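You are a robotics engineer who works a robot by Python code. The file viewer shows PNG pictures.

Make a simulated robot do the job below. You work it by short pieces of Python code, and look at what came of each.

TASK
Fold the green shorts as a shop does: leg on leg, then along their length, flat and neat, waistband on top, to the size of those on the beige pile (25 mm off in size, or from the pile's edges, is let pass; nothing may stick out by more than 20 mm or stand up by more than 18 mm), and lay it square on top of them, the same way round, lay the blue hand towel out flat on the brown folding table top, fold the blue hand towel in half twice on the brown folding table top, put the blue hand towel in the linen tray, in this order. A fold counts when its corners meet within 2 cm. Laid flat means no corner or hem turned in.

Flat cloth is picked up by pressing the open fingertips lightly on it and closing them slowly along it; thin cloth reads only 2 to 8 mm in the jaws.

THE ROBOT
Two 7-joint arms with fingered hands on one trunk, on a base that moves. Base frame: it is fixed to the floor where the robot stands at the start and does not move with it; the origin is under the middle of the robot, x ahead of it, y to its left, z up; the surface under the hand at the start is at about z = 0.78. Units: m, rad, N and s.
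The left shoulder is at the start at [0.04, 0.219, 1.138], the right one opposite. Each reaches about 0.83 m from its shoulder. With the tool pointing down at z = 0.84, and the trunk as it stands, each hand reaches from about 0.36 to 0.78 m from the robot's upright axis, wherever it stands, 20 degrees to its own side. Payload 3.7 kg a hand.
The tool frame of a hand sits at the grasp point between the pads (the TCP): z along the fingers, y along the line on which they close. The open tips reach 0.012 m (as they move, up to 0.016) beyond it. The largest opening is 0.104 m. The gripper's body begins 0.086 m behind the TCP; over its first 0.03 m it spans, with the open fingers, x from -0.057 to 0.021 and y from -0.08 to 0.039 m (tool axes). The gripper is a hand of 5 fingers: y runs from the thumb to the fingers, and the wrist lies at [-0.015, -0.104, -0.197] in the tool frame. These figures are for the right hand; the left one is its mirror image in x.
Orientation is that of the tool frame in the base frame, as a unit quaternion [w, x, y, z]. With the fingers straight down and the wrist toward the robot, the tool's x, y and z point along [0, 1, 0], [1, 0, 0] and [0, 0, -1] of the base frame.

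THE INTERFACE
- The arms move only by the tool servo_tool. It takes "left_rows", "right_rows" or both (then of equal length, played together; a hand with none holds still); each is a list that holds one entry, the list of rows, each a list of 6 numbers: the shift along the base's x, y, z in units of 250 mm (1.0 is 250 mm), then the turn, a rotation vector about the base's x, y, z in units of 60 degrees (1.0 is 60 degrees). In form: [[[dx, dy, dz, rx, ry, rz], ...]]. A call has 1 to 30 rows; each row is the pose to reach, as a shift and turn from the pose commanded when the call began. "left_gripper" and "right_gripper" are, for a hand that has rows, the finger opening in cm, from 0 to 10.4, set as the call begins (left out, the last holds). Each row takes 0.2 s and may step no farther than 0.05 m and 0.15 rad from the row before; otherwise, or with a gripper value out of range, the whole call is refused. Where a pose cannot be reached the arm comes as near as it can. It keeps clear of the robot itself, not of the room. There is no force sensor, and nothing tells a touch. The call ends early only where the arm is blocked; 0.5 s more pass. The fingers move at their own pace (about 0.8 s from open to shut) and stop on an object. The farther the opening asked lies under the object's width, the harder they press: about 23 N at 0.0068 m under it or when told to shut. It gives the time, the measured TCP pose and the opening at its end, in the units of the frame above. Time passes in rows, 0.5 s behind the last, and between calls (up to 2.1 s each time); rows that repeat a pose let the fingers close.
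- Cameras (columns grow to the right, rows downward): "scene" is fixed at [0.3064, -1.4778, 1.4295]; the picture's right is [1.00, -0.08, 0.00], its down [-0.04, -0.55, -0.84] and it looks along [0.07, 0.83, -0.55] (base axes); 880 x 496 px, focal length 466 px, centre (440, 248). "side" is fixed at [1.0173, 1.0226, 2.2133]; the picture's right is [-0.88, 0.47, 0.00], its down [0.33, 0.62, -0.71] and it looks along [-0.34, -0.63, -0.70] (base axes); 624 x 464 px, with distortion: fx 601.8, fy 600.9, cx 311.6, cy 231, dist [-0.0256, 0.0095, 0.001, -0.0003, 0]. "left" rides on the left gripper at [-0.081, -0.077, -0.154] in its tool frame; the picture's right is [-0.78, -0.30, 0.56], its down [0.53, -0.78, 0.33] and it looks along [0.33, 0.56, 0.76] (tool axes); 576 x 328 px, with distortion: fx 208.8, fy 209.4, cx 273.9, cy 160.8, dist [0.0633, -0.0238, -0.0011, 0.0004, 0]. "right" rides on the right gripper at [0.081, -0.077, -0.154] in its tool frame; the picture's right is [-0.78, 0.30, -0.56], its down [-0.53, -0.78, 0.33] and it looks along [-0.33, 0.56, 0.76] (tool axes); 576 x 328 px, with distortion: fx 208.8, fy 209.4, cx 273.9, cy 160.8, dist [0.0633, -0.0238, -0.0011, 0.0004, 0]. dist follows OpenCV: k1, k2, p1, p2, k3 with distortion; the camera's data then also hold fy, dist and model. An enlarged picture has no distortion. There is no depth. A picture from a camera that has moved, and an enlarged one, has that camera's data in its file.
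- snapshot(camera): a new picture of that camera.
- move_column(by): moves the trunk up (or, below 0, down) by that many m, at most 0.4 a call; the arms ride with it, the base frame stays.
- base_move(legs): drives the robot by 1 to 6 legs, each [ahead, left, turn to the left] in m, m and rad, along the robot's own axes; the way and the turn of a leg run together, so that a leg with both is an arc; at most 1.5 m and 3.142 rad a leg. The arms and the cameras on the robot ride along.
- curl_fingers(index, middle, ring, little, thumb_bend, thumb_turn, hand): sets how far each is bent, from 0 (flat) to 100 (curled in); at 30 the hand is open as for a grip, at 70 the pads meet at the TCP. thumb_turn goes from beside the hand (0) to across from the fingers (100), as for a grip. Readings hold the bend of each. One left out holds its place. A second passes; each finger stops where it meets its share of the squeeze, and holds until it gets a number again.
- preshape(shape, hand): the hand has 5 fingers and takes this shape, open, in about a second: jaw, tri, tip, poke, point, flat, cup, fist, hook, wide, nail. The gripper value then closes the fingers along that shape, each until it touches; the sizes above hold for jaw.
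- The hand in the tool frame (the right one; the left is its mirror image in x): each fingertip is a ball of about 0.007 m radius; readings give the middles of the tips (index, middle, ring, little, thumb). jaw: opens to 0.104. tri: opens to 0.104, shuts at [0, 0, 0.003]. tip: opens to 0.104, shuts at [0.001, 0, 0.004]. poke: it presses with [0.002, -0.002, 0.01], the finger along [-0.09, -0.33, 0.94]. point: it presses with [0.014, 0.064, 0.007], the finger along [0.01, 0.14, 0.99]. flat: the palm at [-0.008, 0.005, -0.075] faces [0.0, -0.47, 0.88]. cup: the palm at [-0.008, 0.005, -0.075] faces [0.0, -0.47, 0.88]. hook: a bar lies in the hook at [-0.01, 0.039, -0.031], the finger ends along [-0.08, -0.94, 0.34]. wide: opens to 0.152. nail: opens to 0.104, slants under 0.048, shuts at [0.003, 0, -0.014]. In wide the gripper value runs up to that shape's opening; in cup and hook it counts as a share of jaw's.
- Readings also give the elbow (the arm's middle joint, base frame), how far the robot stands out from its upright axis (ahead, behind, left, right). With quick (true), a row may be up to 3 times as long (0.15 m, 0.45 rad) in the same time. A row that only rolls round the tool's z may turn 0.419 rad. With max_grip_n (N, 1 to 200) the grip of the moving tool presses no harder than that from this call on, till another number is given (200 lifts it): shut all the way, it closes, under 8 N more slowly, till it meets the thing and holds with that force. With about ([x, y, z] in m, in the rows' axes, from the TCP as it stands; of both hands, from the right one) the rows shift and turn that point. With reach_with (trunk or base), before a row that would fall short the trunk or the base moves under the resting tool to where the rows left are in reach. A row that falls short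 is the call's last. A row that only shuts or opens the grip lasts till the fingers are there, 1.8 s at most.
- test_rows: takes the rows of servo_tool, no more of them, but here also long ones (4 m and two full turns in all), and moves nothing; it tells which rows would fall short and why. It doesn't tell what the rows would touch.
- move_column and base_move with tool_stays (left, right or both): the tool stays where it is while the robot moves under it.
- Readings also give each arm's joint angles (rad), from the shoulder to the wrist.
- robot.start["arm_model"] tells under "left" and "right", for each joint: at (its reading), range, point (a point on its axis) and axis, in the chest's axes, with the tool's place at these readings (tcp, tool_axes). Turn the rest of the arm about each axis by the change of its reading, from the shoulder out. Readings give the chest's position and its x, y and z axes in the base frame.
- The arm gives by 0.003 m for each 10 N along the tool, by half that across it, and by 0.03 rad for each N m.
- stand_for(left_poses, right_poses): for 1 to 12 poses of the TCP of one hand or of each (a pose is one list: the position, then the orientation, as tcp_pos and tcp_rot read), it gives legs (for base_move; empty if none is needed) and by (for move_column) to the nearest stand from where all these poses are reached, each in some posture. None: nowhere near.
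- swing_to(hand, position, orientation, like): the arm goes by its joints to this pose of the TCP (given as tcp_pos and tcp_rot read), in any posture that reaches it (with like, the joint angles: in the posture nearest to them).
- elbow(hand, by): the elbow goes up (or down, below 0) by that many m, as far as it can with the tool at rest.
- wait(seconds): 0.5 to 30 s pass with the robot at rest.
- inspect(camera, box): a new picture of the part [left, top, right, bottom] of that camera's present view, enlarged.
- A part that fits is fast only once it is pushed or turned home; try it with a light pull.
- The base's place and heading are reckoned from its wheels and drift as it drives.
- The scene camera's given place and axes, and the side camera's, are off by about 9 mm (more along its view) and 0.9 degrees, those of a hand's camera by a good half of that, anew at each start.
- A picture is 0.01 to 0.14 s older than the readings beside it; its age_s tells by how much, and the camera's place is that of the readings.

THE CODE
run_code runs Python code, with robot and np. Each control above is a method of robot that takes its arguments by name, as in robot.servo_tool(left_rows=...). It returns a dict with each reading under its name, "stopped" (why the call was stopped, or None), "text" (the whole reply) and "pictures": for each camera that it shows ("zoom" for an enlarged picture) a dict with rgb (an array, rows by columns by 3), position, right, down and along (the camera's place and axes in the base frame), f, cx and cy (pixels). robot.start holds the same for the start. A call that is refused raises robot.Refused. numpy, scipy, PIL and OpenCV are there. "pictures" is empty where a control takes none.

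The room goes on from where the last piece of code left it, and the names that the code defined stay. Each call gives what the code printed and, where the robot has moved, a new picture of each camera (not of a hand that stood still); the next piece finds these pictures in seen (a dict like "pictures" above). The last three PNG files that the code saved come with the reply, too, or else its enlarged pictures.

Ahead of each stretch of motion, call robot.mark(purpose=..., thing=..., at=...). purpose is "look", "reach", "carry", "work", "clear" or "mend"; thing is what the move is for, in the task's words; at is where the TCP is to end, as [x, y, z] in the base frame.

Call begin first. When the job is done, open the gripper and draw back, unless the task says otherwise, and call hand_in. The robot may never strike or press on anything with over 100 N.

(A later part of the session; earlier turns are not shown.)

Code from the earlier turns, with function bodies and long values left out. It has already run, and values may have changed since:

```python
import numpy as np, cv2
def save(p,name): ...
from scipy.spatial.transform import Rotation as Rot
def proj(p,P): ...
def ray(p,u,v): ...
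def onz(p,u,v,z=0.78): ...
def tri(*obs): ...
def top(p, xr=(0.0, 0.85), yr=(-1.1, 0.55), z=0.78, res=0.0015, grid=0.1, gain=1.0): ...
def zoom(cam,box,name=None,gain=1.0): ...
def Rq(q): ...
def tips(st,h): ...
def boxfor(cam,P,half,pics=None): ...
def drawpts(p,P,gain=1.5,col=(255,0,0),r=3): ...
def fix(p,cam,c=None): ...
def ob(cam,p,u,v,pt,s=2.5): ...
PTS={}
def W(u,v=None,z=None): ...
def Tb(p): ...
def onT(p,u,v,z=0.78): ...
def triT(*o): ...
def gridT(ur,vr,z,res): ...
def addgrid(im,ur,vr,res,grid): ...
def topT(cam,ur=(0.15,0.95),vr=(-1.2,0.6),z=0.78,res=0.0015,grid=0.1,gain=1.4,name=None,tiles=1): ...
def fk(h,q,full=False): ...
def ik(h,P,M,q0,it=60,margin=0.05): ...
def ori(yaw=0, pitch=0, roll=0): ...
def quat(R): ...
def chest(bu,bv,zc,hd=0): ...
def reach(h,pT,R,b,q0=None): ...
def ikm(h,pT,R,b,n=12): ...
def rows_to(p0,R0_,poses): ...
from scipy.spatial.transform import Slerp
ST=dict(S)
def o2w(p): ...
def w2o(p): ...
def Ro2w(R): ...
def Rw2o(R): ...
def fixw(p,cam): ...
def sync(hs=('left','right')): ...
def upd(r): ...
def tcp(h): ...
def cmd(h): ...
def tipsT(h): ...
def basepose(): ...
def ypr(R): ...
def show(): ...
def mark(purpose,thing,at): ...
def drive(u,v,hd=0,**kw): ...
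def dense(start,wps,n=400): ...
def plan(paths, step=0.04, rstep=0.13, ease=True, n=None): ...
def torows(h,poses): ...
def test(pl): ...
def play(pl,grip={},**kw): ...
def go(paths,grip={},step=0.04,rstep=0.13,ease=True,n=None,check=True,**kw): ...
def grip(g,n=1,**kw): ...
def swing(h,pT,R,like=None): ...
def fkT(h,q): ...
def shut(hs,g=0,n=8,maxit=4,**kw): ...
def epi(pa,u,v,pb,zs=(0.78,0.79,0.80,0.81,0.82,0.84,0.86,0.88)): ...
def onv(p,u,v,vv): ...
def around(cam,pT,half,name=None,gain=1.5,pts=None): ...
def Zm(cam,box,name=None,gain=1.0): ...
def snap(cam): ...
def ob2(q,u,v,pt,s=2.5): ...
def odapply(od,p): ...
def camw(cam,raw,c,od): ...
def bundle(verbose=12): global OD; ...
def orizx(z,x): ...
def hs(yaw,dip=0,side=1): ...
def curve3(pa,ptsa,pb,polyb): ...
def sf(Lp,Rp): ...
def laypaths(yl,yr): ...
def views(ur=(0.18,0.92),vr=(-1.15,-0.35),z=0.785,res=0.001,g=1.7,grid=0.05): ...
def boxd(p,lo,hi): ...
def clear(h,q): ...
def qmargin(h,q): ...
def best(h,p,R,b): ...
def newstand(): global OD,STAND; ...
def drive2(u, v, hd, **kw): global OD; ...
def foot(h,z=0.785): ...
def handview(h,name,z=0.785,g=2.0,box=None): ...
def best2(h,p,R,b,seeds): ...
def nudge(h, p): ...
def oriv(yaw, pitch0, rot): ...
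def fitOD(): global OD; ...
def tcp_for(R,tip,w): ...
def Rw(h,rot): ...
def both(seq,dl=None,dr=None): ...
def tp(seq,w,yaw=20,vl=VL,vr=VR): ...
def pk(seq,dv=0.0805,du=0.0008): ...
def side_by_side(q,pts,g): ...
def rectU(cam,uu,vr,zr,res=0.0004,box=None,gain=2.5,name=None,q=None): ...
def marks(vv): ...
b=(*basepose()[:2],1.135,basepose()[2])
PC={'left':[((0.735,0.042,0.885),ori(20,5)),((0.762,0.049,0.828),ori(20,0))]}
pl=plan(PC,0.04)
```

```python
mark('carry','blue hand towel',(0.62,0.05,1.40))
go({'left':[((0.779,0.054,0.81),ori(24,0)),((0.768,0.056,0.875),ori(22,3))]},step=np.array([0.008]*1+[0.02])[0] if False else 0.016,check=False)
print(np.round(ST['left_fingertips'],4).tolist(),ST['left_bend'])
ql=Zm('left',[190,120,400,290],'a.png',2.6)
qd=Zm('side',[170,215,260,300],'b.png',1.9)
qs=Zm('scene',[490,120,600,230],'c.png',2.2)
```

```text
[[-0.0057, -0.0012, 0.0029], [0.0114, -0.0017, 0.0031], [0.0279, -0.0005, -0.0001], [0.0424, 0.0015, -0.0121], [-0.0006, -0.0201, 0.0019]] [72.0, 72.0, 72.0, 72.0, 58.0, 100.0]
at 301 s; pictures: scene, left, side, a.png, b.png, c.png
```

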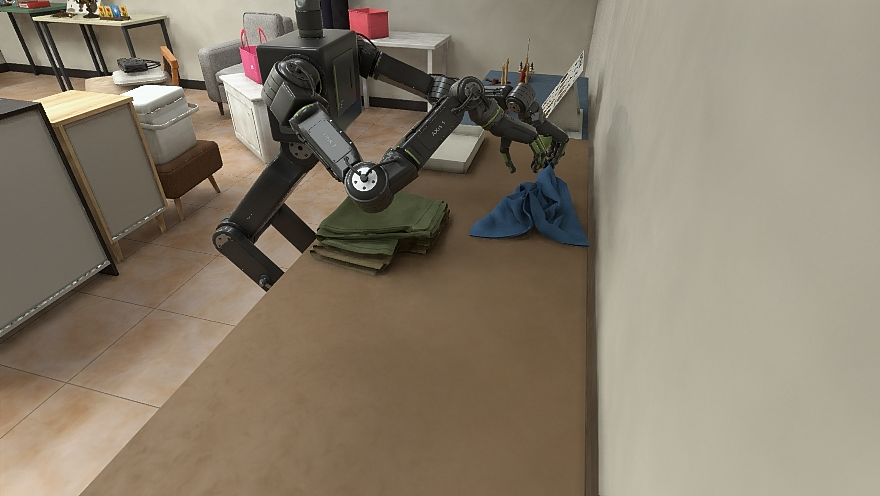

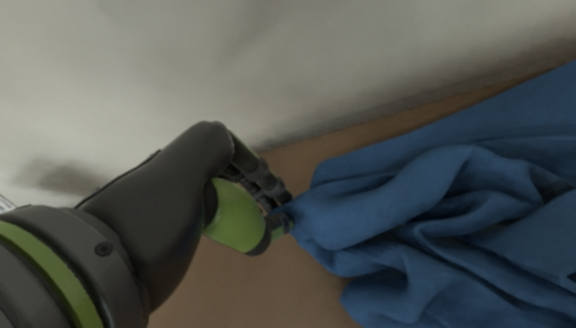

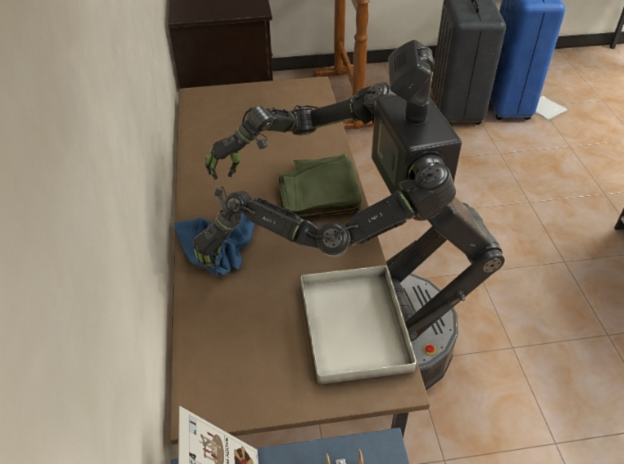

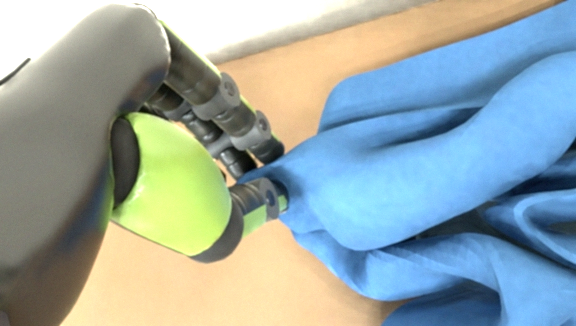

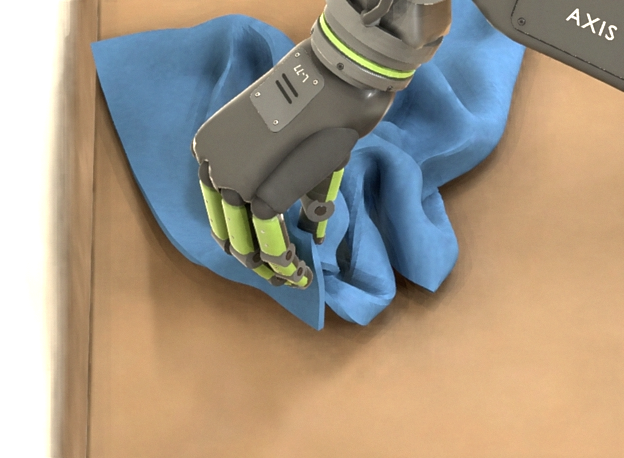

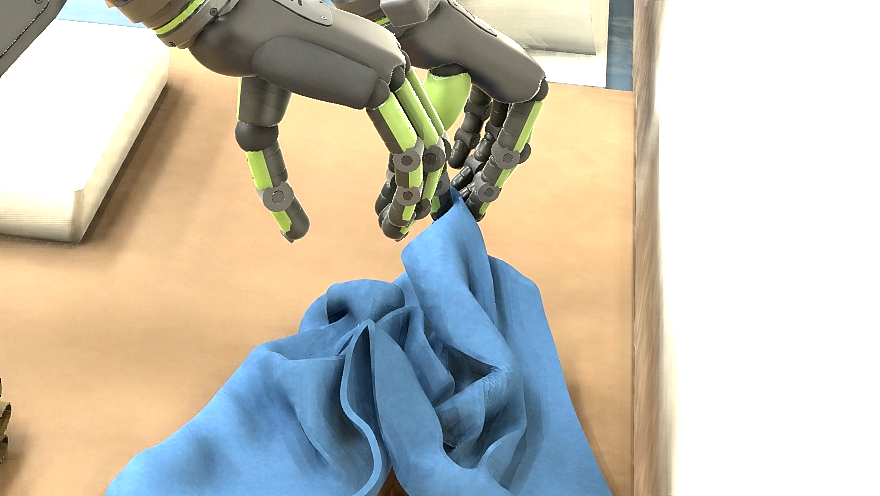

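```python
PL={'left':[((0.735,0.04,1.0),ori(16,12)),((0.69,0.025,1.2),ori(8,32)),((0.66,0.02,1.42),ori(0,50))],
    'right':[((0.66,-0.27,1.0),Slerp([0,1],Rot.concatenate([cmd('right')[1],hs(60,15)]))(0.35)),((0.62,-0.29,1.03),Slerp([0,1],Rot.concatenate([cmd('right')[1],hs(60,15)]))(0.7)),((0.59,-0.27,1.06),hs(60,15))]}
pl=plan(PL,0.04,0.13)
b=(*basepose()[:2],1.137,basepose()[2])
for h in pl:
    q=ST[h+'_joint angles']
    for i,(p,R) in enumerate(pl[h]):
        q,e=reach(h,p,R,b,q)
        if i%3==0 or i==len(pl[h])-1: print(h,q.round(2),round(e,4))
if test(pl):
    play(pl);show()
    qs=Zm('scene',[400,0,620,260],'a.png',2.0);qd=Zm('side',[160,90,320,300],'b.png',1.8)
```

```text
left [ 1.18  0.1  -0.97  1.    0.35 -1.36  0.96] 0.0
left [ 1.23  0.18 -0.95  1.3   0.35 -1.52  0.95] 0.0
left [ 1.33  0.23 -0.92  1.53  0.35 -1.63  0.93] 0.0
left [ 1.47  0.25 -0.87  1.65  0.36 -1.68  0.87] 0.0
left [ 1.64  0.24 -0.79  1.63  0.4  -1.64  0.78] 0.0001
left [ 1.81  0.21 -0.73  1.51  0.44 -1.54  0.68] 0.0001
left [ 1.83  0.2  -0.72  1.48  0.45 -1.52  0.66] 0.0
right [ 0.91  0.61 -0.6   1.82  0.6  -1.44  0.61] 0.0
right [ 0.68  0.75 -0.34  1.99  0.75 -1.33  0.81] 0.0001
right [ 0.47  0.8  -0.11  2.11  0.82 -1.23  1.  ] 0.0001
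right [ 0.29  0.75  0.09  2.2   0.85 -1.16  1.16] 0.0
right [ 0.19  0.65  0.19  2.29  0.81 -1.14  1.31] 0.0
right [ 0.15  0.53  0.22  2.38  0.71 -1.14  1.47] 0.0001
right [ 0.15  0.51  0.22  2.39  0.69 -1.15  1.49] 0.0
17 rows; ['every row is in reach']
t 304.3 base [ 0.093 -0.102  6.477] chest z 1.1379
left [0.6596 0.0202 1.42  ] [-0.4 49.6  0.1] w 0.0001 q [ 1.84  0.22 -0.72  1.49  0.47 -1.52  0.66] elb [0.4  0.21 1.24]
right [ 0.5883 -0.2703  1.0611] [-29.9  -0.1  74.9] w 0.0339 q [ 0.16  0.48  0.22  2.42  0.68 -1.18  1.49] elb [ 0.24 -0.47  0.87]
at 305 s; pictures: scene, right, left, side, a.png, b.png
```

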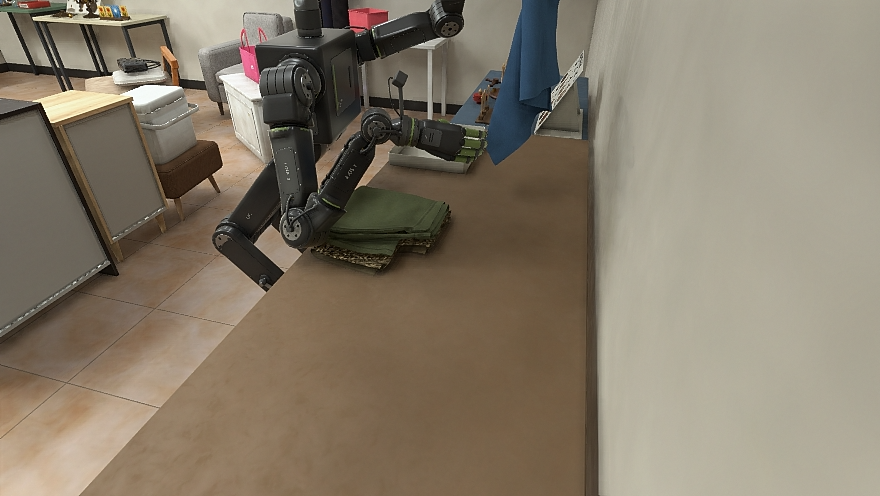

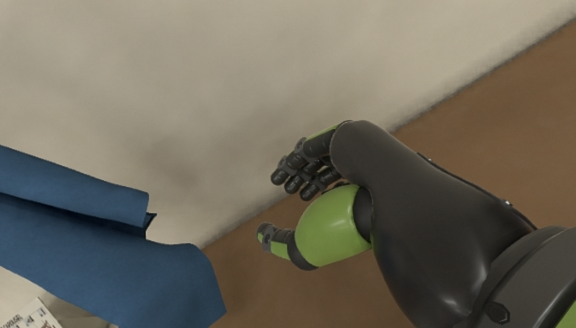

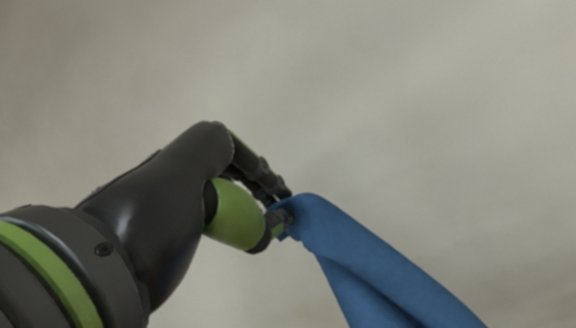

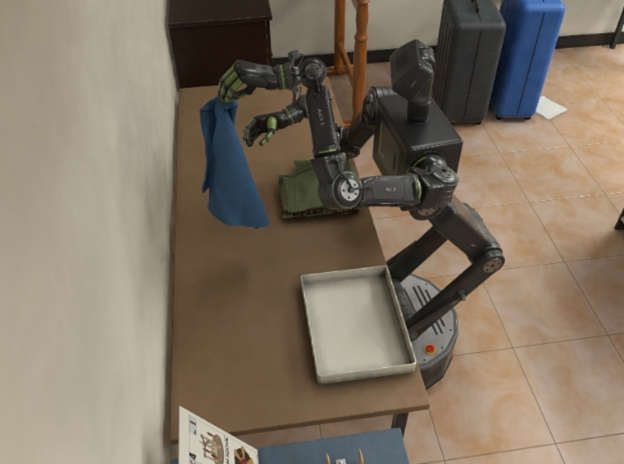

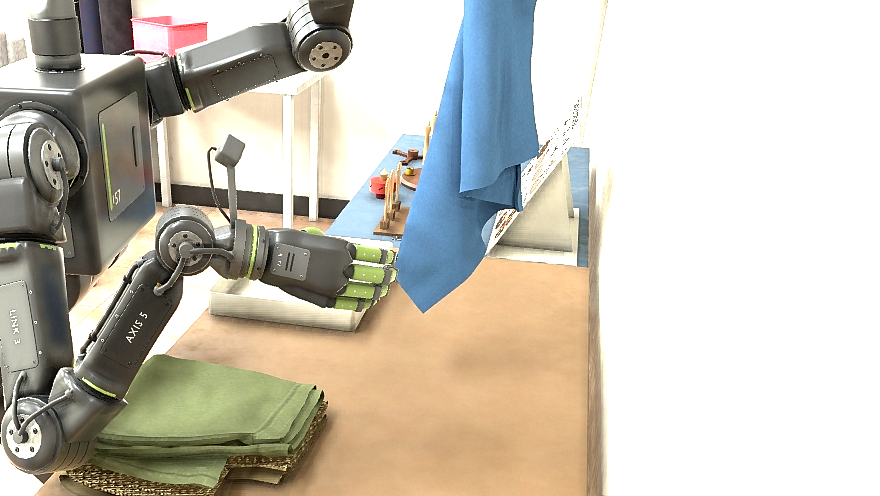

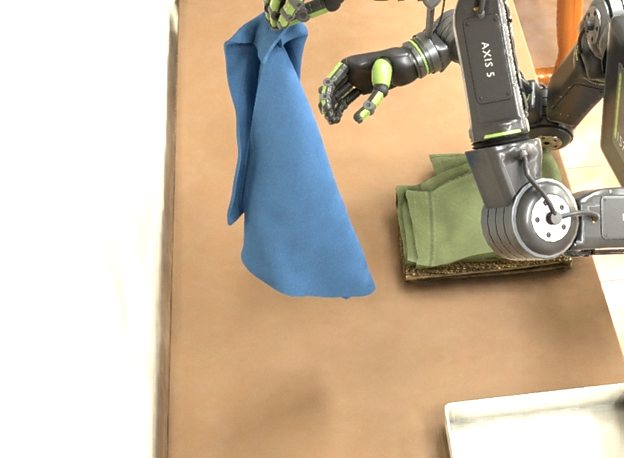

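```python
qs=Zm('scene',[270,170,470,290],'a.png',2.0);qd=Zm('side',[265,145,385,230],'b.png',1.7)
print(Tb(o2w(ST['right_elbow'])))
qs2=Zm('scene',[275,215,385,280],'c.png',2.4)
```

```text
[ 0.2371051  -0.46575657  0.8659    ]
at 308 s; pictures: a.png, b.png, c.png
```

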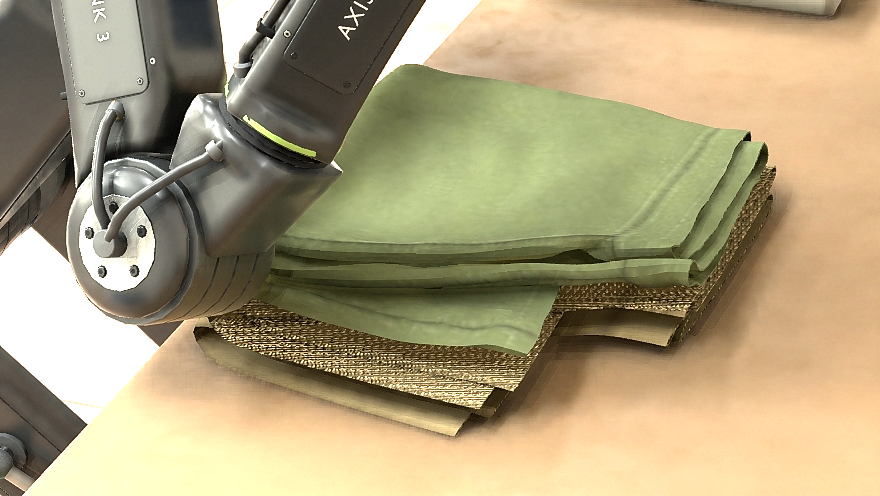

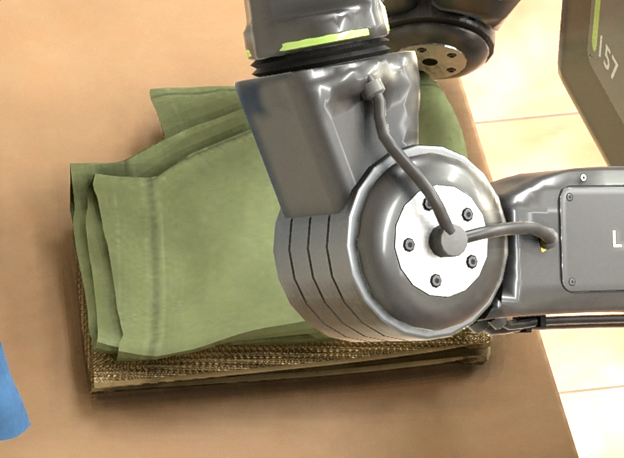

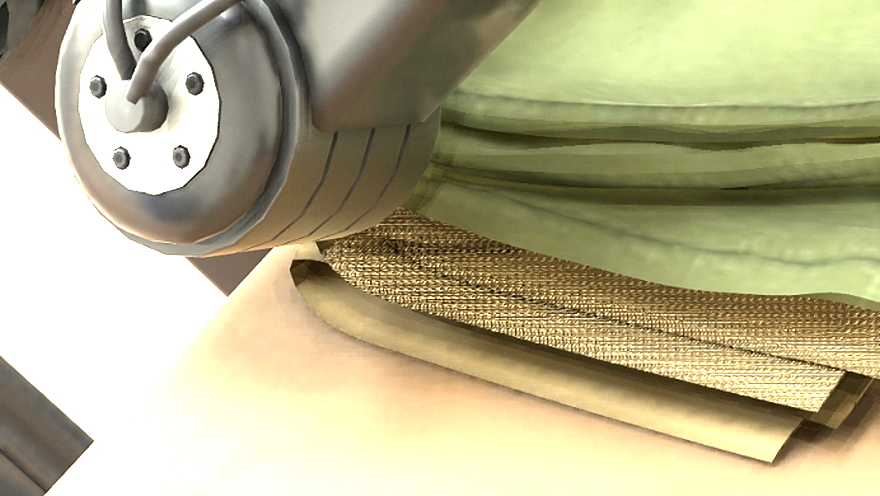

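```python
mark('mend','green shorts',tuple(tcp('right')))
upd(robot.elbow(hand='right',by=0.13));show()
qs=Zm('scene',[280,160,470,290],'a.png',2.0);qd=Zm('side',[265,145,385,230],'b.png',1.7)
```

```text
t 309.7 base [ 0.093 -0.102  6.477] chest z 1.1368
left [0.6616 0.0202 1.4205] [-0.4 49.7  0.2] w 0.0001 q [ 1.84  0.22 -0.72  1.49  0.47 -1.52  0.66] elb [0.4  0.21 1.24]
right [ 0.5896 -0.2682  1.0602] [-29.8  -0.3  74.9] w 0.0339 q [ 0.08  1.07 -0.02  2.42  0.52 -0.82  2.12] elb [ 0.22 -0.59  0.99]
at 311 s; pictures: scene, side, a.png, b.png
```

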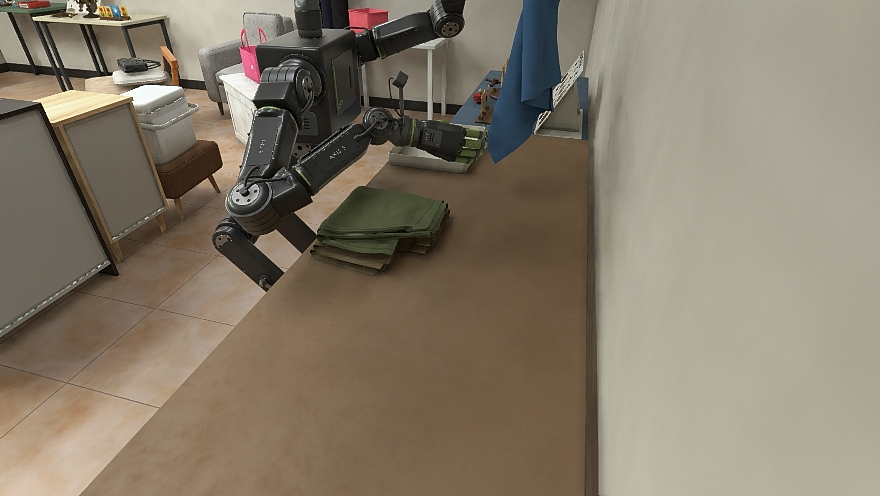

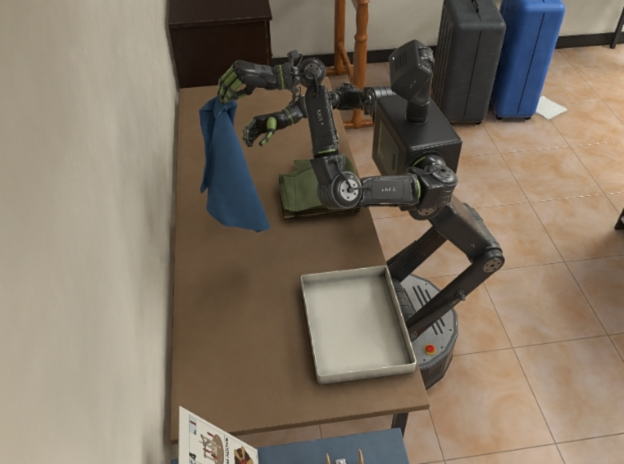

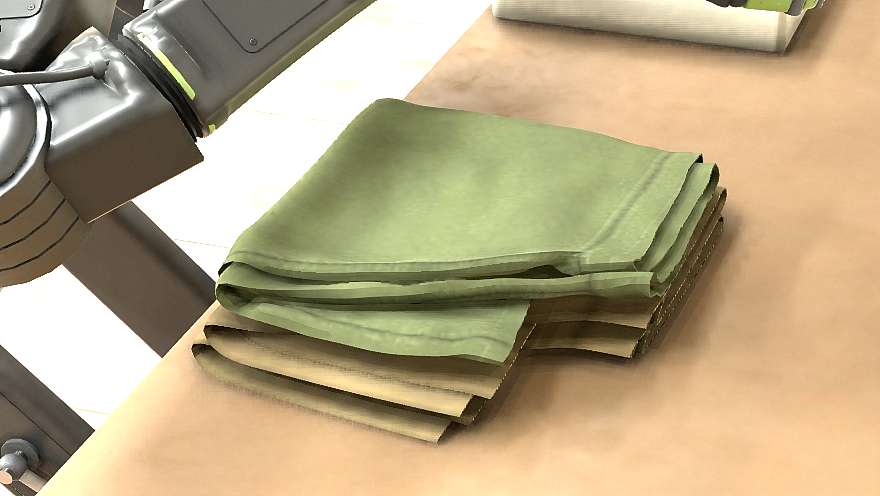

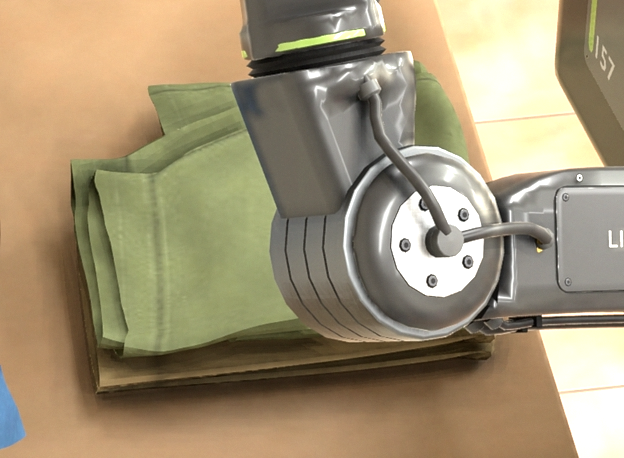

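```python
qs=Zm('scene',[440,0,610,175],'a.png',2.3)
qd=Zm('side',[170,85,290,240],'b.png',2.0)
qr=Zm('right',[0,120,260,328],'c.png',2.6)
```

```text
at 313 s; pictures: a.png, b.png, c.png
```

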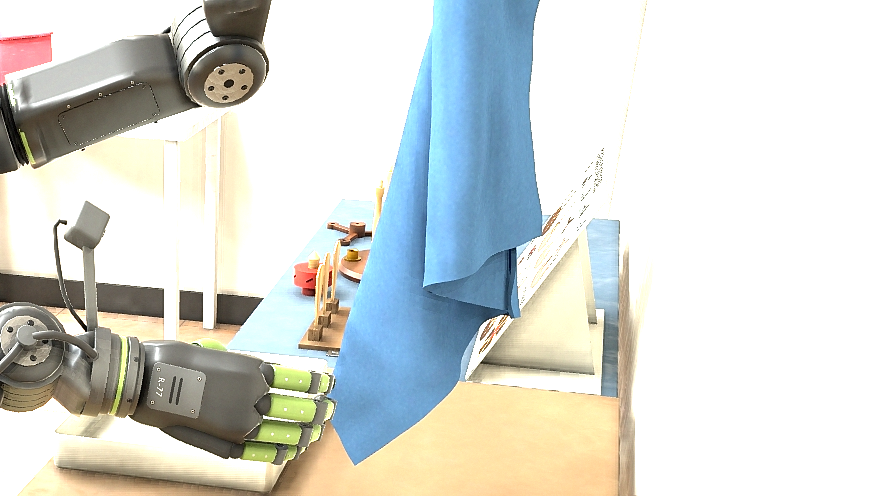

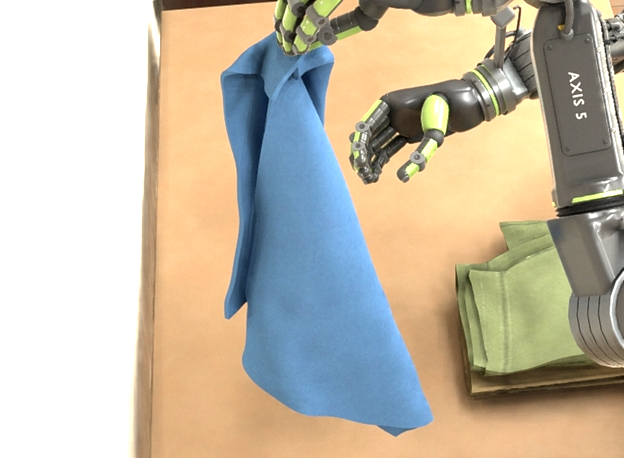

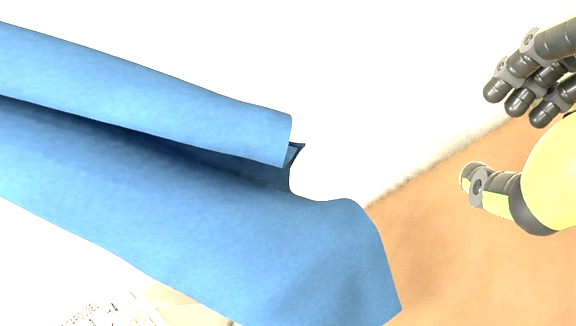

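```python
print('bottom',triT((qs,355,464),(qd,397,436)),triT((qs,355,464),(qr,401,309)),triT((qs,355,464),(qd,432,421)))
print('A?',triT((qs,517,317),(qd,228,318)),triT((qs,517,317),(qr,305,144)),triT((qd,228,318),(qr,305,144)))
print('pleat left',triT((qs,424,287),(qr,284,167)))
print('pleat right',triT((qs,542,235),(qr,291,115)),triT((qs,542,235),(qd,221,75)))
print('bulge',triT((qs,462,375),(qd,244,365)),triT((qs,462,375),(qr,355,200)))
print('flap tip', onv(qd,271,98,0.06),tcp('left'))
```

```text
bottom (array([ 0.6074, -0.0242,  0.8909]), [0.0008, 0.0008]) (array([ 0.6067, -0.0179,  0.8873]), [0.0011, 0.0011]) (array([ 0.5885, -0.032 ,  0.8959]), [0.0208, 0.0208])
A? (array([ 0.7543, -0.0445,  1.0599]), [0.0064, 0.0064]) (array([ 0.7469, -0.0051,  1.0471]), [0.0005, 0.0005]) (array([ 0.7473, -0.0256,  1.0613]), [0.0166, 0.0166])
pleat left (array([ 0.6631, -0.0667,  1.0825]), [0.0028, 0.0028])
pleat right (array([ 0.7572, -0.0199,  1.1037]), [0.0226, 0.0226]) (array([ 0.7552, -0.2812,  1.1882]), [0.0076, 0.0076])
bulge (array([ 0.7289, -0.0398,  1.0005]), [0.024, 0.024]) (array([ 0.7004, -0.0183,  0.9823]), [0.0093, 0.0093])
flap tip [0.681 0.06  1.382] [0.66158283 0.02023288 1.4205    ]
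at 313 s; pictures: none, as the robot has not moved
```

```python
print(triT((qs,542,235),(qd,228,318)),triT((qs,542,235),(qd,246,300)))
qs=Zm('scene',[500,50,580,125],'a.png',2.0)
qd=Zm('side',[185,150,235,205],'b.png',2.0)
qr=Zm('right',[110,170,190,250],'c.png',2.4)
```

```text
(array([0.7559, 0.0218, 1.1167]), [0.0024, 0.0024]) (array([0.7472, 0.0023, 1.1207]), [0.0114, 0.0114])
at 313 s; pictures: a.png, b.png, c.png
```

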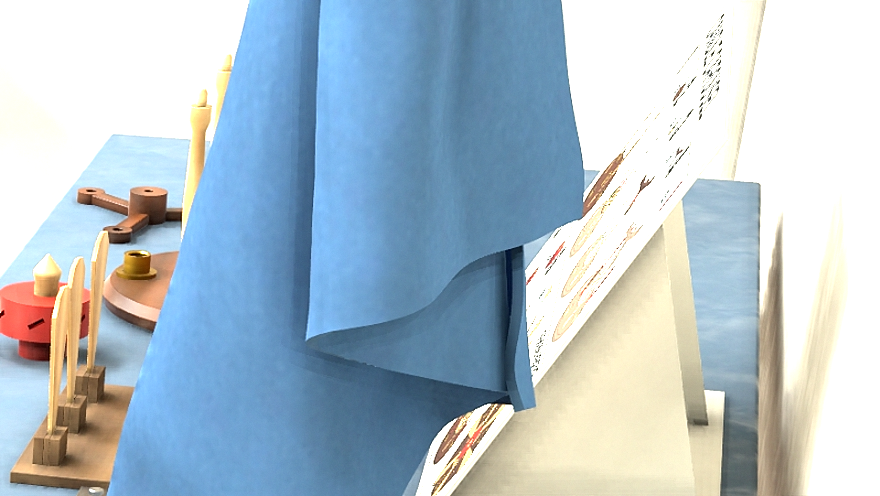

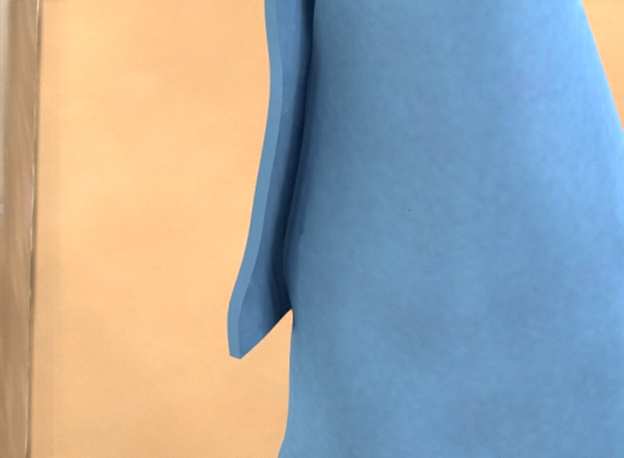

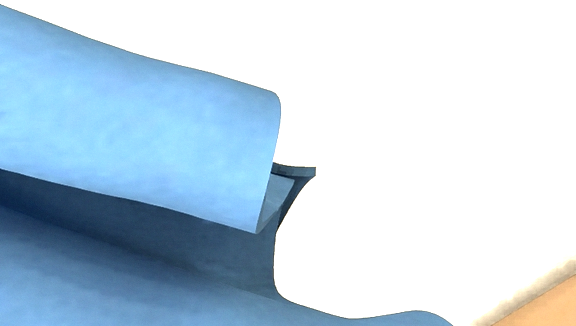

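```python
def simpath(pl,b=None,every=3,q0=None):
    b=b or (*basepose()[:2],ST['chest position'][2],basepose()[2]);c,Rc=chest(*b);out={}
    for h in pl:
        q=ST[h+'_joint angles'] if q0 is None else q0[h];em=0;zm=9;cm=9
        for i,(p,R) in enumerate(pl[h]):
            q,e=reach(h,p,R,b,q);el=Tb(c+Rc@fk(h,q,True)[2][3]);em=max(em,e);zm=min(zm,el[2]);cm=min(cm,clear(h,q))
            if every and(i%every==0 or i==len(pl[h])-1): print(h,i,q.round(2),round(e,4),'elb',el.round(2))
        print(h,'maxerr',round(em,4),'min elbow z',round(zm,3),'min clear',round(cm,3),'end',q.round(2));out[h]=q
    return out
mark('carry','blue hand towel',(0.52,-0.66,1.42))
drive2(-0.05,-0.72,0);show()
qs=Zm('scene',[180,0,520,330],None);qd=Zm('side',[210,0,380,160],None)
pts=np.vstack([tipsT('left'),tipsT('right')])
save(drawpts(qs,W(pts),1.9),'a.png');save(drawpts(qd,W(pts),1.7),'b.png')
```

```text
t 317.7 base [-0.057 -0.741 -1.773] chest z 1.1359
left [ 0.5202 -0.7041  1.4188] [-8.8 49.8  0.3] w 0.0001 q [ 1.84  0.22 -0.72  1.49  0.47 -1.52  0.66] elb [ 0.29 -0.48  1.24]
right [ 0.4077 -0.9802  1.0612] [-38.2  -0.4  74.9] w 0.0339 q [ 0.08  1.07 -0.02  2.42  0.52 -0.82  2.11] elb [-0.   -1.24  0.99]
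at 318 s; pictures: scene, right, left, side, a.png, b.png
```

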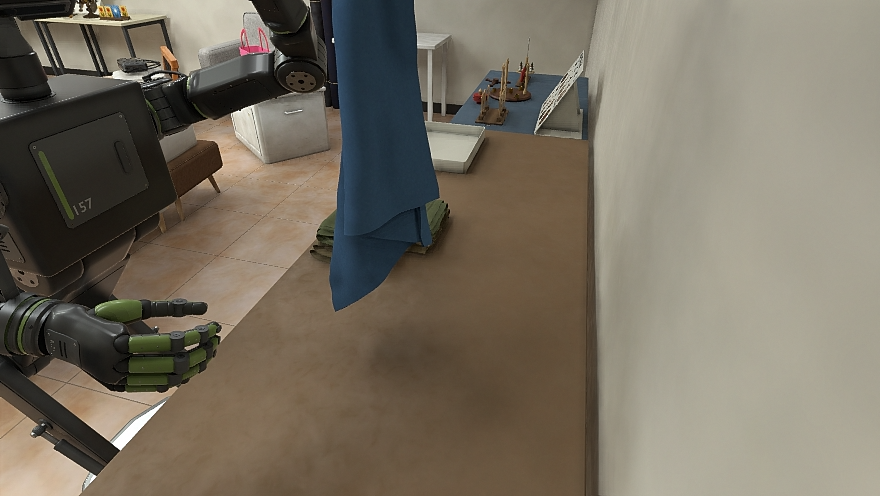

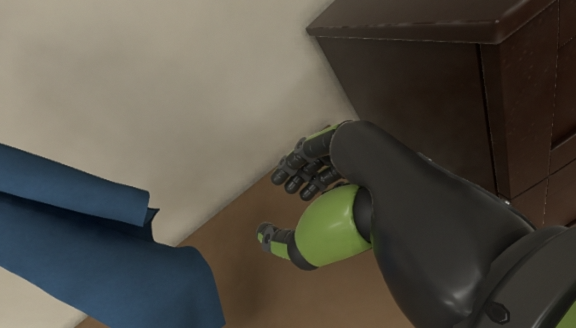

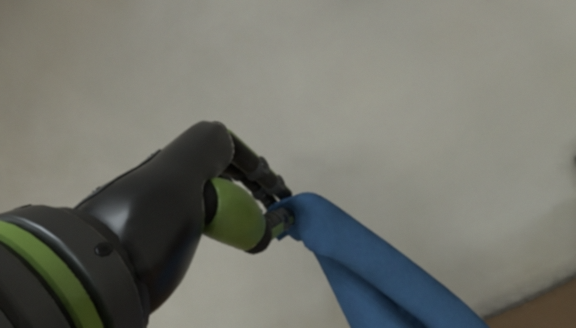

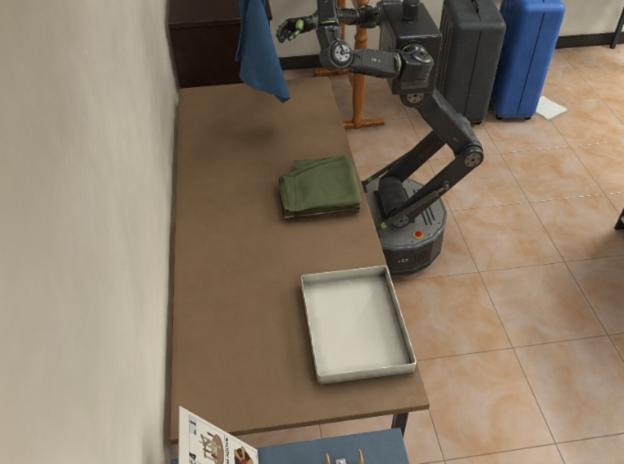

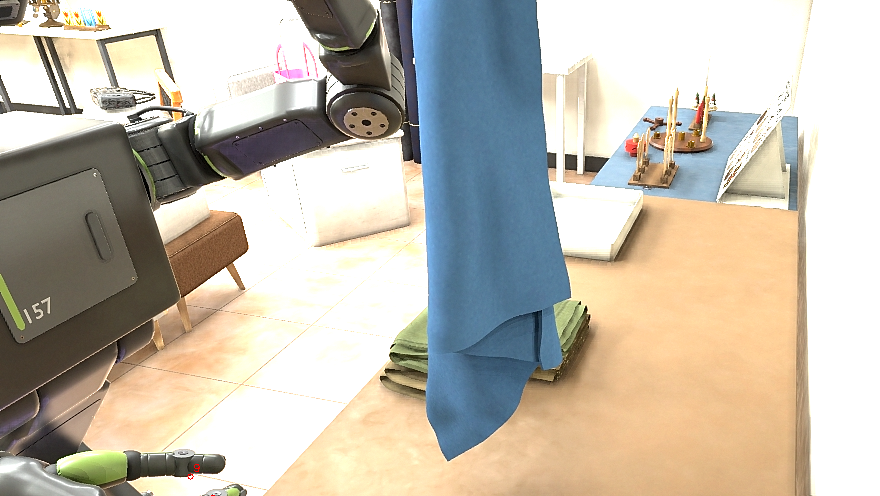

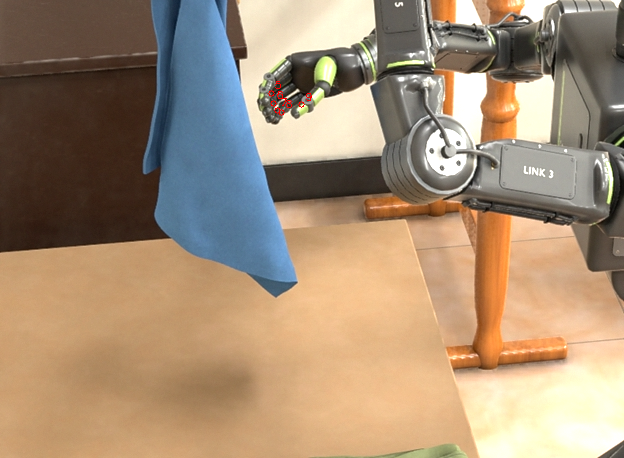

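```python
zs=Zm('scene',[150,280,250,400]);zd=Zm('side',[268,10,308,50])
pts=tipsT('right')
save(drawpts(zs,W(pts),2.2),'a.png');save(drawpts(zd,W(pts),2.2),'b.png')
print(proj(zs,W(pts)).round(0).tolist());print(proj(zd,W(pts)).round(0).tolist())
print('A',triT((qs,571,294),(qd,143,173)),'bottom',triT((qs,448,461),(qd,276,297)))
print(PTS)
```

```text
[[415.0, 235.0], [418.0, 288.0], [400.0, 337.0], [350.0, 400.0], [371.0, 151.0]]
[[228.0, 254.0], [236.0, 294.0], [251.0, 321.0], [268.0, 330.0], [349.0, 300.0]]
A (array([ 0.6211, -0.6966,  1.1187]), [0.0014, 0.0014]) bottom (array([ 0.469 , -0.7182,  0.8977]), [0.0112, 0.0112])
{'h1': array([ 0.60289837, -0.10555986,  0.78856454]), 'pL': array([ 0.25888578, -0.58368689,  0.80004347]), 'pW1': array([ 0.42423525, -0.3364817 ,  0.80580832]), 'pW2': array([ 0.35649741, -0.5165463 ,  0.80375023]), 'tA': array([ 0.49378227, -1.10681639,  0.78825243]), 'tB': array([ 0.25565087, -0.97494195,  0.80098933]), 'tC': array([ 0.47370362, -0.81415128,  0.7840833 ]), 'y1': array([ 0.50083336, -0.05719652,  0.82588837]), 'y2': array([0.25355652, 0.03381616, 0.82604685]), 'y3': array([0.37158962, 0.36159483, 0.82642165]), 'y4': array([0.62050642, 0.27317805, 0.82638436]), 'g_hl': array([ 0.4880584 , -0.74434615,  0.78480458]), 'g_wl': array([ 0.03300039, -0.6359751 ,  0.79211522])}
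at 321 s; pictures: a.png, b.png
```

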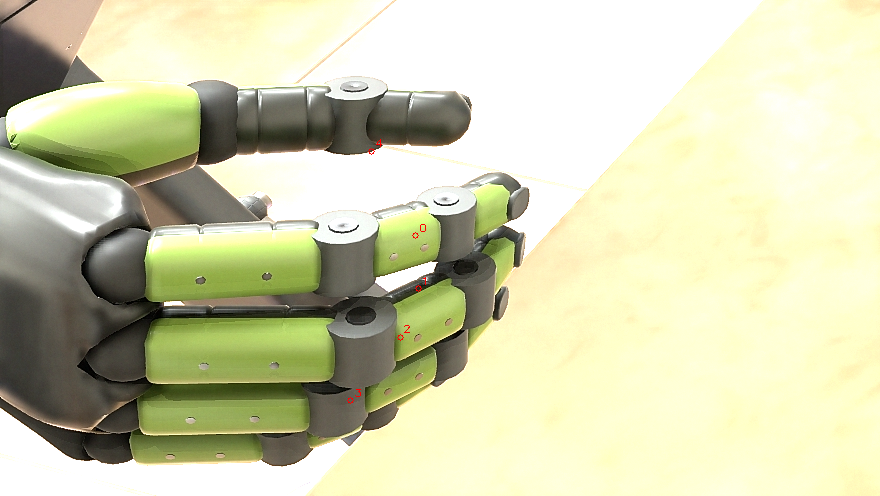

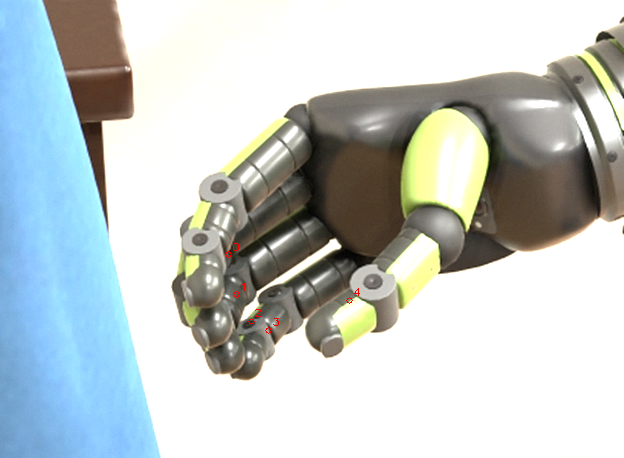

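```python
tr=tips(ST,'right')
ob2(zs,446,118,tr[4],4);ob2(zs,494,198,tr[0],5)
for i,(x,y) in zip((4,0,1,2,3),[(324,333),(205,288),(213,328),(226,355),(244,362)]): ob2(zd,x,y,tr[i],4)
fitOD()
# heading check with the left elbow caps
_,_,pts_,axs_=fk('left',ST['left_joint angles'],True);Rc=np.array(ST['chest axes']).T;ax=Rc@axs_[3];el=np.array(ST['left_elbow'])
for d in(-0.06,-0.05,-0.04,0.04,0.05,0.06): print(d,proj(qs,o2w(el+d*ax)[None]).round(0),proj(qd,o2w(el+d*ax)[None]).round(0))
show()
```

```text
res [ 0.7 -0.9  0.8 -0.7  0.5 -1.5 -0.2 -1.6 -0.2 -1.6  0.3 -1.8  0.2 -1.4] OD [0.0093 0.0231 0.0219] base [-0.0476 -0.7241 -1.5762]
-0.06 [[371.  54.]] [[449. 149.]]
-0.05 [[371.  60.]] [[445. 150.]]
-0.04 [[371.  66.]] [[441. 152.]]
0.04 [[371. 118.]] [[410. 166.]]
0.05 [[371. 124.]] [[407. 167.]]
0.06 [[371. 131.]] [[403. 169.]]
t 317.7 base [-0.048 -0.724 -1.576] chest z 1.1359
left [ 0.5297 -0.6847  1.4188] [-8.6 49.8  0.3] w 0.0001 q [ 1.84  0.22 -0.72  1.49  0.47 -1.52  0.66] elb [ 0.3  -0.46  1.24]
right [ 0.4182 -0.9613  1.0612] [-38.   -0.4  74.9] w 0.0339 q [ 0.08  1.07 -0.02  2.42  0.52 -0.82  2.11] elb [ 0.01 -1.22  0.99]
at 321 s; pictures: none, as the robot has not moved
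```

```python
ob2(qs,366,122,el+0.048*ax,2.0);ob2(qd,448,151,el-0.06*ax,2.0);fitOD()
b=(*basepose()[:2],1.136,basepose()[2])
L0,RL0=cmd('left');R0p,RR0=cmd('right')
Arel=np.array([0.621,-0.6966,1.1187])-tcp('left');print(Arel)
for dy,pL in[(-110,(0.46,-0.68,1.36)),(-125,(0.44,-0.66,1.36)),(-140,(0.42,-0.66,1.35)),(-125,(0.48,-0.70,1.35))]:
    Rz=Rot.from_euler('z',dy,degrees=True);Ap=np.array(pL)+Rz.apply(Arel);yawR=82+dy+180
    pl=plan({'left':[(np.array(pL),Rz*RL0)],'right':[(Ap+Rot.from_euler('z',yawR-15,degrees=True).apply([-0.08,0,0]),hs(yawR-15,0))]})
    print(dy,pL,'A',Ap.round(3),'yawR',yawR);qq=simpath(pl,b,0)
    q,e=reach('right',Ap,hs(yawR-15,0),b,qq['right']);print('  at A',q.round(2),round(e,4),round(clear('right',q),3))
```

```text
res [ 0.7 -0.9  0.7 -0.7  0.5 -1.5 -0.2 -1.6 -0.1 -1.7  0.3 -1.8  0.3 -1.4
  2.5  0.5  0.7 -1.3] OD [0.0087 0.023  0.0224] base [-0.0477 -0.7243 -1.549 ]
[ 0.09141424 -0.01191322 -0.3001    ]
-110 (0.46, -0.68, 1.36) A [ 0.418 -0.762  1.06 ] yawR 152
left maxerr 0.0246 min elbow z 1.17 min clear 0.192 end [ 1.96  0.1  -0.79  0.14  2.54 -1.96 -1.07]
right maxerr 0.0003 min elbow z 0.978 min clear 0.192 end [ 1.1   0.36 -0.63  0.8   2.3  -1.62  0.15]
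  at A [ 0.91  0.42 -0.63  1.27  2.28 -1.36  0.31] 0.0001 0.203
-125 (0.44, -0.66, 1.36) A [ 0.378 -0.728  1.06 ] yawR 137
left maxerr 0.0525 min elbow z 1.172 min clear 0.194 end [ 1.86  0.2  -0.9   0.44  2.81 -1.96 -0.99]
right maxerr 0.0003 min elbow z 0.955 min clear 0.188 end [ 0.76  0.61 -0.55  1.54  2.24 -1.09  0.4 ]
  at A [ 0.71  0.58 -0.64  1.76  2.12 -0.88  0.53] 0.0 0.207
-140 (0.42, -0.66, 1.35) A [ 0.342 -0.71   1.05 ] yawR 122
left maxerr 0.0805 min elbow z 1.17 min clear 0.194 end [ 1.73  0.18 -0.73  0.66  2.81 -1.96 -0.88]
right maxerr 0.0003 min elbow z 0.956 min clear 0.185 end [ 0.51  0.85 -0.56  2.02  2.1  -0.59  0.58]
  at A [ 0.7   0.8  -0.89  2.13  1.72 -0.33  0.94] 0.0002 0.18
-125 (0.48, -0.7, 1.35) A [ 0.418 -0.768  1.05 ] yawR 137
left maxerr 0.0763 min elbow z 1.174 min clear 0.186 end [ 1.88  0.09 -0.98  0.29  2.81 -1.96 -1.09]
right maxerr 0.0003 min elbow z 0.965 min clear 0.19 end [ 0.84  0.57 -0.53  1.27  2.28 -1.26  0.29]
  at A [ 0.75  0.56 -0.59  1.56  2.2  -1.04  0.41] 0.0 0.21
at 321 s; pictures: none, as the robot has not moved
```

```python
for dy,pL in[(-90,(0.42,-0.70,1.36)),(-100,(0.40,-0.72,1.35)),(-110,(0.38,-0.74,1.34)),(-100,(0.37,-0.76,1.35)),(-115,(0.36,-0.76,1.34))]:
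    Rz=Rot.from_euler('z',dy,degrees=True);Ap=np.array(pL)+Rz.apply(Arel);yawR=82+dy+180
    pl=plan({'left':[(np.array(pL),Rz*RL0)],'right':[(Ap+Rot.from_euler('z',yawR-15,degrees=True).apply([-0.08,0,0]),hs(yawR-15,0))]})
    print(dy,pL,'A',Ap.round(3),'yawR',yawR);qq=simpath(pl,b,0)
    q,e=reach('right',Ap,hs(yawR-15,0),b,qq['right']);print('  at A',q.round(2),round(e,4),round(clear('right',q),3))
```

```text
-90 (0.42, -0.7, 1.36) A [ 0.408 -0.791  1.06 ] yawR 172
left maxerr 0.0001 min elbow z 1.152 min clear 0.211 end [ 1.58  0.18 -0.2   1.09  1.9  -1.59 -0.51]
right maxerr 0.0337 min elbow z 0.988 min clear 0.195 end [ 1.38  0.22 -1.29  0.33  2.81 -1.96 -0.11]
  at A [ 1.28  0.4  -1.26  0.85  2.81 -1.71 -0.03] 0.0003 0.228
-100 (0.4, -0.72, 1.35) A [ 0.372 -0.808  1.05 ] yawR 162
left maxerr 0.0002 min elbow z 1.148 min clear 0.211 end [ 1.58  0.1  -0.2   1.02  1.98 -1.66 -0.57]
right maxerr 0.0003 min elbow z 0.98 min clear 0.194 end [ 1.1   0.38 -0.65  0.76  2.35 -1.83  0.12]
  at A [ 0.87  0.5  -0.61  1.3   2.37 -1.56  0.28] 0.0001 0.21
-110 (0.38, -0.74, 1.34) A [ 0.338 -0.822  1.04 ] yawR 152
left maxerr 0.0002 min elbow z 1.145 min clear 0.206 end [ 1.59  0.02 -0.21  0.94  2.06 -1.74 -0.63]
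right maxerr 0.0003 min elbow z 0.967 min clear 0.191 end [ 0.81  0.62 -0.52  1.25  2.39 -1.56  0.24]
  at A [ 0.65  0.67 -0.51  1.62  2.37 -1.33  0.33] 0.0003 0.224
-100 (0.37, -0.76, 1.35) A [ 0.342 -0.848  1.05 ] yawR 162
left maxerr 0.0001 min elbow z 1.142 min clear 0.21 end [ 1.54  0.05 -0.23  1.19  1.95 -1.56 -0.47]
right maxerr 0.0003 min elbow z 0.979 min clear 0.194 end [ 1.    0.51 -0.58  0.94  2.39 -1.84  0.18]
  at A [ 0.77  0.61 -0.54  1.43  2.42 -1.59  0.31] 0.0 0.222
-115 (0.36, -0.76, 1.34) A [ 0.311 -0.838  1.04 ] yawR 147
left maxerr 0.0002 min elbow z 1.145 min clear 0.201 end [ 1.59 -0.03 -0.21  0.94  2.08 -1.75 -0.63]
right maxerr 0.0003 min elbow z 0.957 min clear 0.191 end [ 0.64  0.75 -0.4   1.47  2.41 -1.46  0.28]
  at A [ 0.49  0.77 -0.41  1.8   2.37 -1.23  0.35] 0.0003 0.228
at 321 s; pictures: none, as the robot has not moved
```

```python
qr=snap('right');pd=snap('side')
print('cabinet corner',triT((qr,493,45),(qd,246,52)), triT((qr,308,30),(pd,171,24)))
dy=-105;pL=np.array((0.39,-0.74,1.35));Rz=Rot.from_euler('z',dy,degrees=True);Ap=pL+Rz.apply(Arel)
PT={'left':[(np.array((0.45,-0.70,1.385)),Rot.from_euler('z',dy/2,degrees=True)*RL0),(pL,Rz*RL0)],
    'right':[(np.array((0.47,-0.97,1.055)),hs(98,8)),(Ap+Rot.from_euler('z',140,degrees=True).apply([-0.125,0,0]),hs(140,0))]}
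pl=plan(PT,0.04,0.12);simpath(pl,b,4);print(Ap)
for p,R in pl['right'][::4]: print('wrist',(p+Tb(R.apply([-0.015,-0.104,-0.197]))).round(2))
```

```text
cabinet corner (array([ 0.4473, -1.1877,  1.032 ]), [0.0049, 0.0049]) (array([ 0.8819, -1.191 ,  1.0423]), [0.0005, 0.0005])
left 0 [ 1.82  0.23 -0.7   1.51  0.5  -1.5   0.64] 0.0 elb [ 0.3  -0.45  1.23]
left 4 [ 1.67  0.33 -0.49  1.62  0.93 -1.34  0.38] 0.0001 elb [ 0.3  -0.42  1.18]
left 8 [ 1.57  0.31 -0.32  1.52  1.42 -1.3  -0.01] 0.0001 elb [ 0.3  -0.42  1.15]
left 12 [ 1.55  0.19 -0.23  1.26  1.8  -1.47 -0.37] 0.0001 elb [ 0.31 -0.46  1.15]
left 16 [ 1.61  0.04 -0.2   0.96  2.   -1.69 -0.61] 0.0001 elb [ 0.31 -0.5   1.17]
left maxerr 0.0002 min elbow z 1.147 min clear 0.208 end [ 1.61  0.04 -0.2   0.96  2.   -1.69 -0.61]
right 0 [ 0.05  1.13  0.    2.36  0.61 -0.7   2.07] 0.0002 elb [ 0.   -1.23  1.  ]
right 4 [ 0.45  1.24 -0.42  1.91  2.03 -0.41  0.74] 0.0002 elb [ 0.04 -1.24  1.05]
right 8 [ 0.68  0.91 -0.38  1.42  2.28 -1.09  0.31] 0.0002 elb [ 0.12 -1.19  0.99]
right 12 [ 0.94  0.68 -0.5   1.01  2.33 -1.55  0.18] 0.0003 elb [ 0.19 -1.14  1.  ]
right 16 [ 1.09  0.48 -0.59  0.73  2.34 -1.84  0.11] 0.0002 elb [ 0.24 -1.09  1.02]
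right maxerr 0.0003 min elbow z 0.993 min clear 0.199 end [ 1.09  0.48 -0.59  0.73  2.34 -1.84  0.11]
[ 0.35483297 -0.82521601  1.0499    ]
wrist [ 0.23 -1.06  1.1 ]
wrist [ 0.31 -1.14  1.08]
wrist [ 0.4  -1.18  1.07]
wrist [ 0.48 -1.17  1.05]
wrist [ 0.53 -1.11  1.03]
at 323 s; pictures: none, as the robot has not moved
```

```python
dy=-102;pL=np.array((0.395,-0.70,1.36));Rz=Rot.from_euler('z',dy,degrees=True);Ap=pL+Rz.apply(Arel)
PT={'left':[(np.array((0.45,-0.68,1.39)),Rot.from_euler('z',dy/2,degrees=True)*RL0),(pL,Rz*RL0)],
    'right':[(np.array((0.435,-0.905,1.07)),hs(98,8)),(Ap+Rot.from_euler('z',138,degrees=True).apply([-0.115,0,0]),hs(138,0))]}
pl=plan(PT,0.04,0.12);simpath(pl,b,0);print(Ap)
dm=9
for p,R in pl['right']:
    w=p+Tb(R.apply([-0.015,-0.104,-0.197]));dm=min(dm,np.hypot(max(0.447-w[0],0),w[1]+1.19))
print('wrist to cabinet',dm)
if test(pl) and dm>0.105:
    mark('reach','blue hand towel',Ap)
    play(pl,{'right':6.0});show()
    qs=Zm('scene',[150,0,470,380],'a.png',2.0);qd=Zm('side',[240,0,380,130],'b.png',1.8)
```

```text
left maxerr 0.0002 min elbow z 1.152 min clear 0.211 end [ 1.62  0.11 -0.17  0.97  2.01 -1.72 -0.57]
right maxerr 0.0003 min elbow z 0.982 min clear 0.192 end [ 1.03  0.48 -0.6   0.92  2.35 -1.67  0.19]
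[ 0.36434102 -0.78693972  1.0599    ]
wrist to cabinet 0.08296683300112154
17 rows; ['every row is in reach']
at 324 s; pictures: scene, side
```

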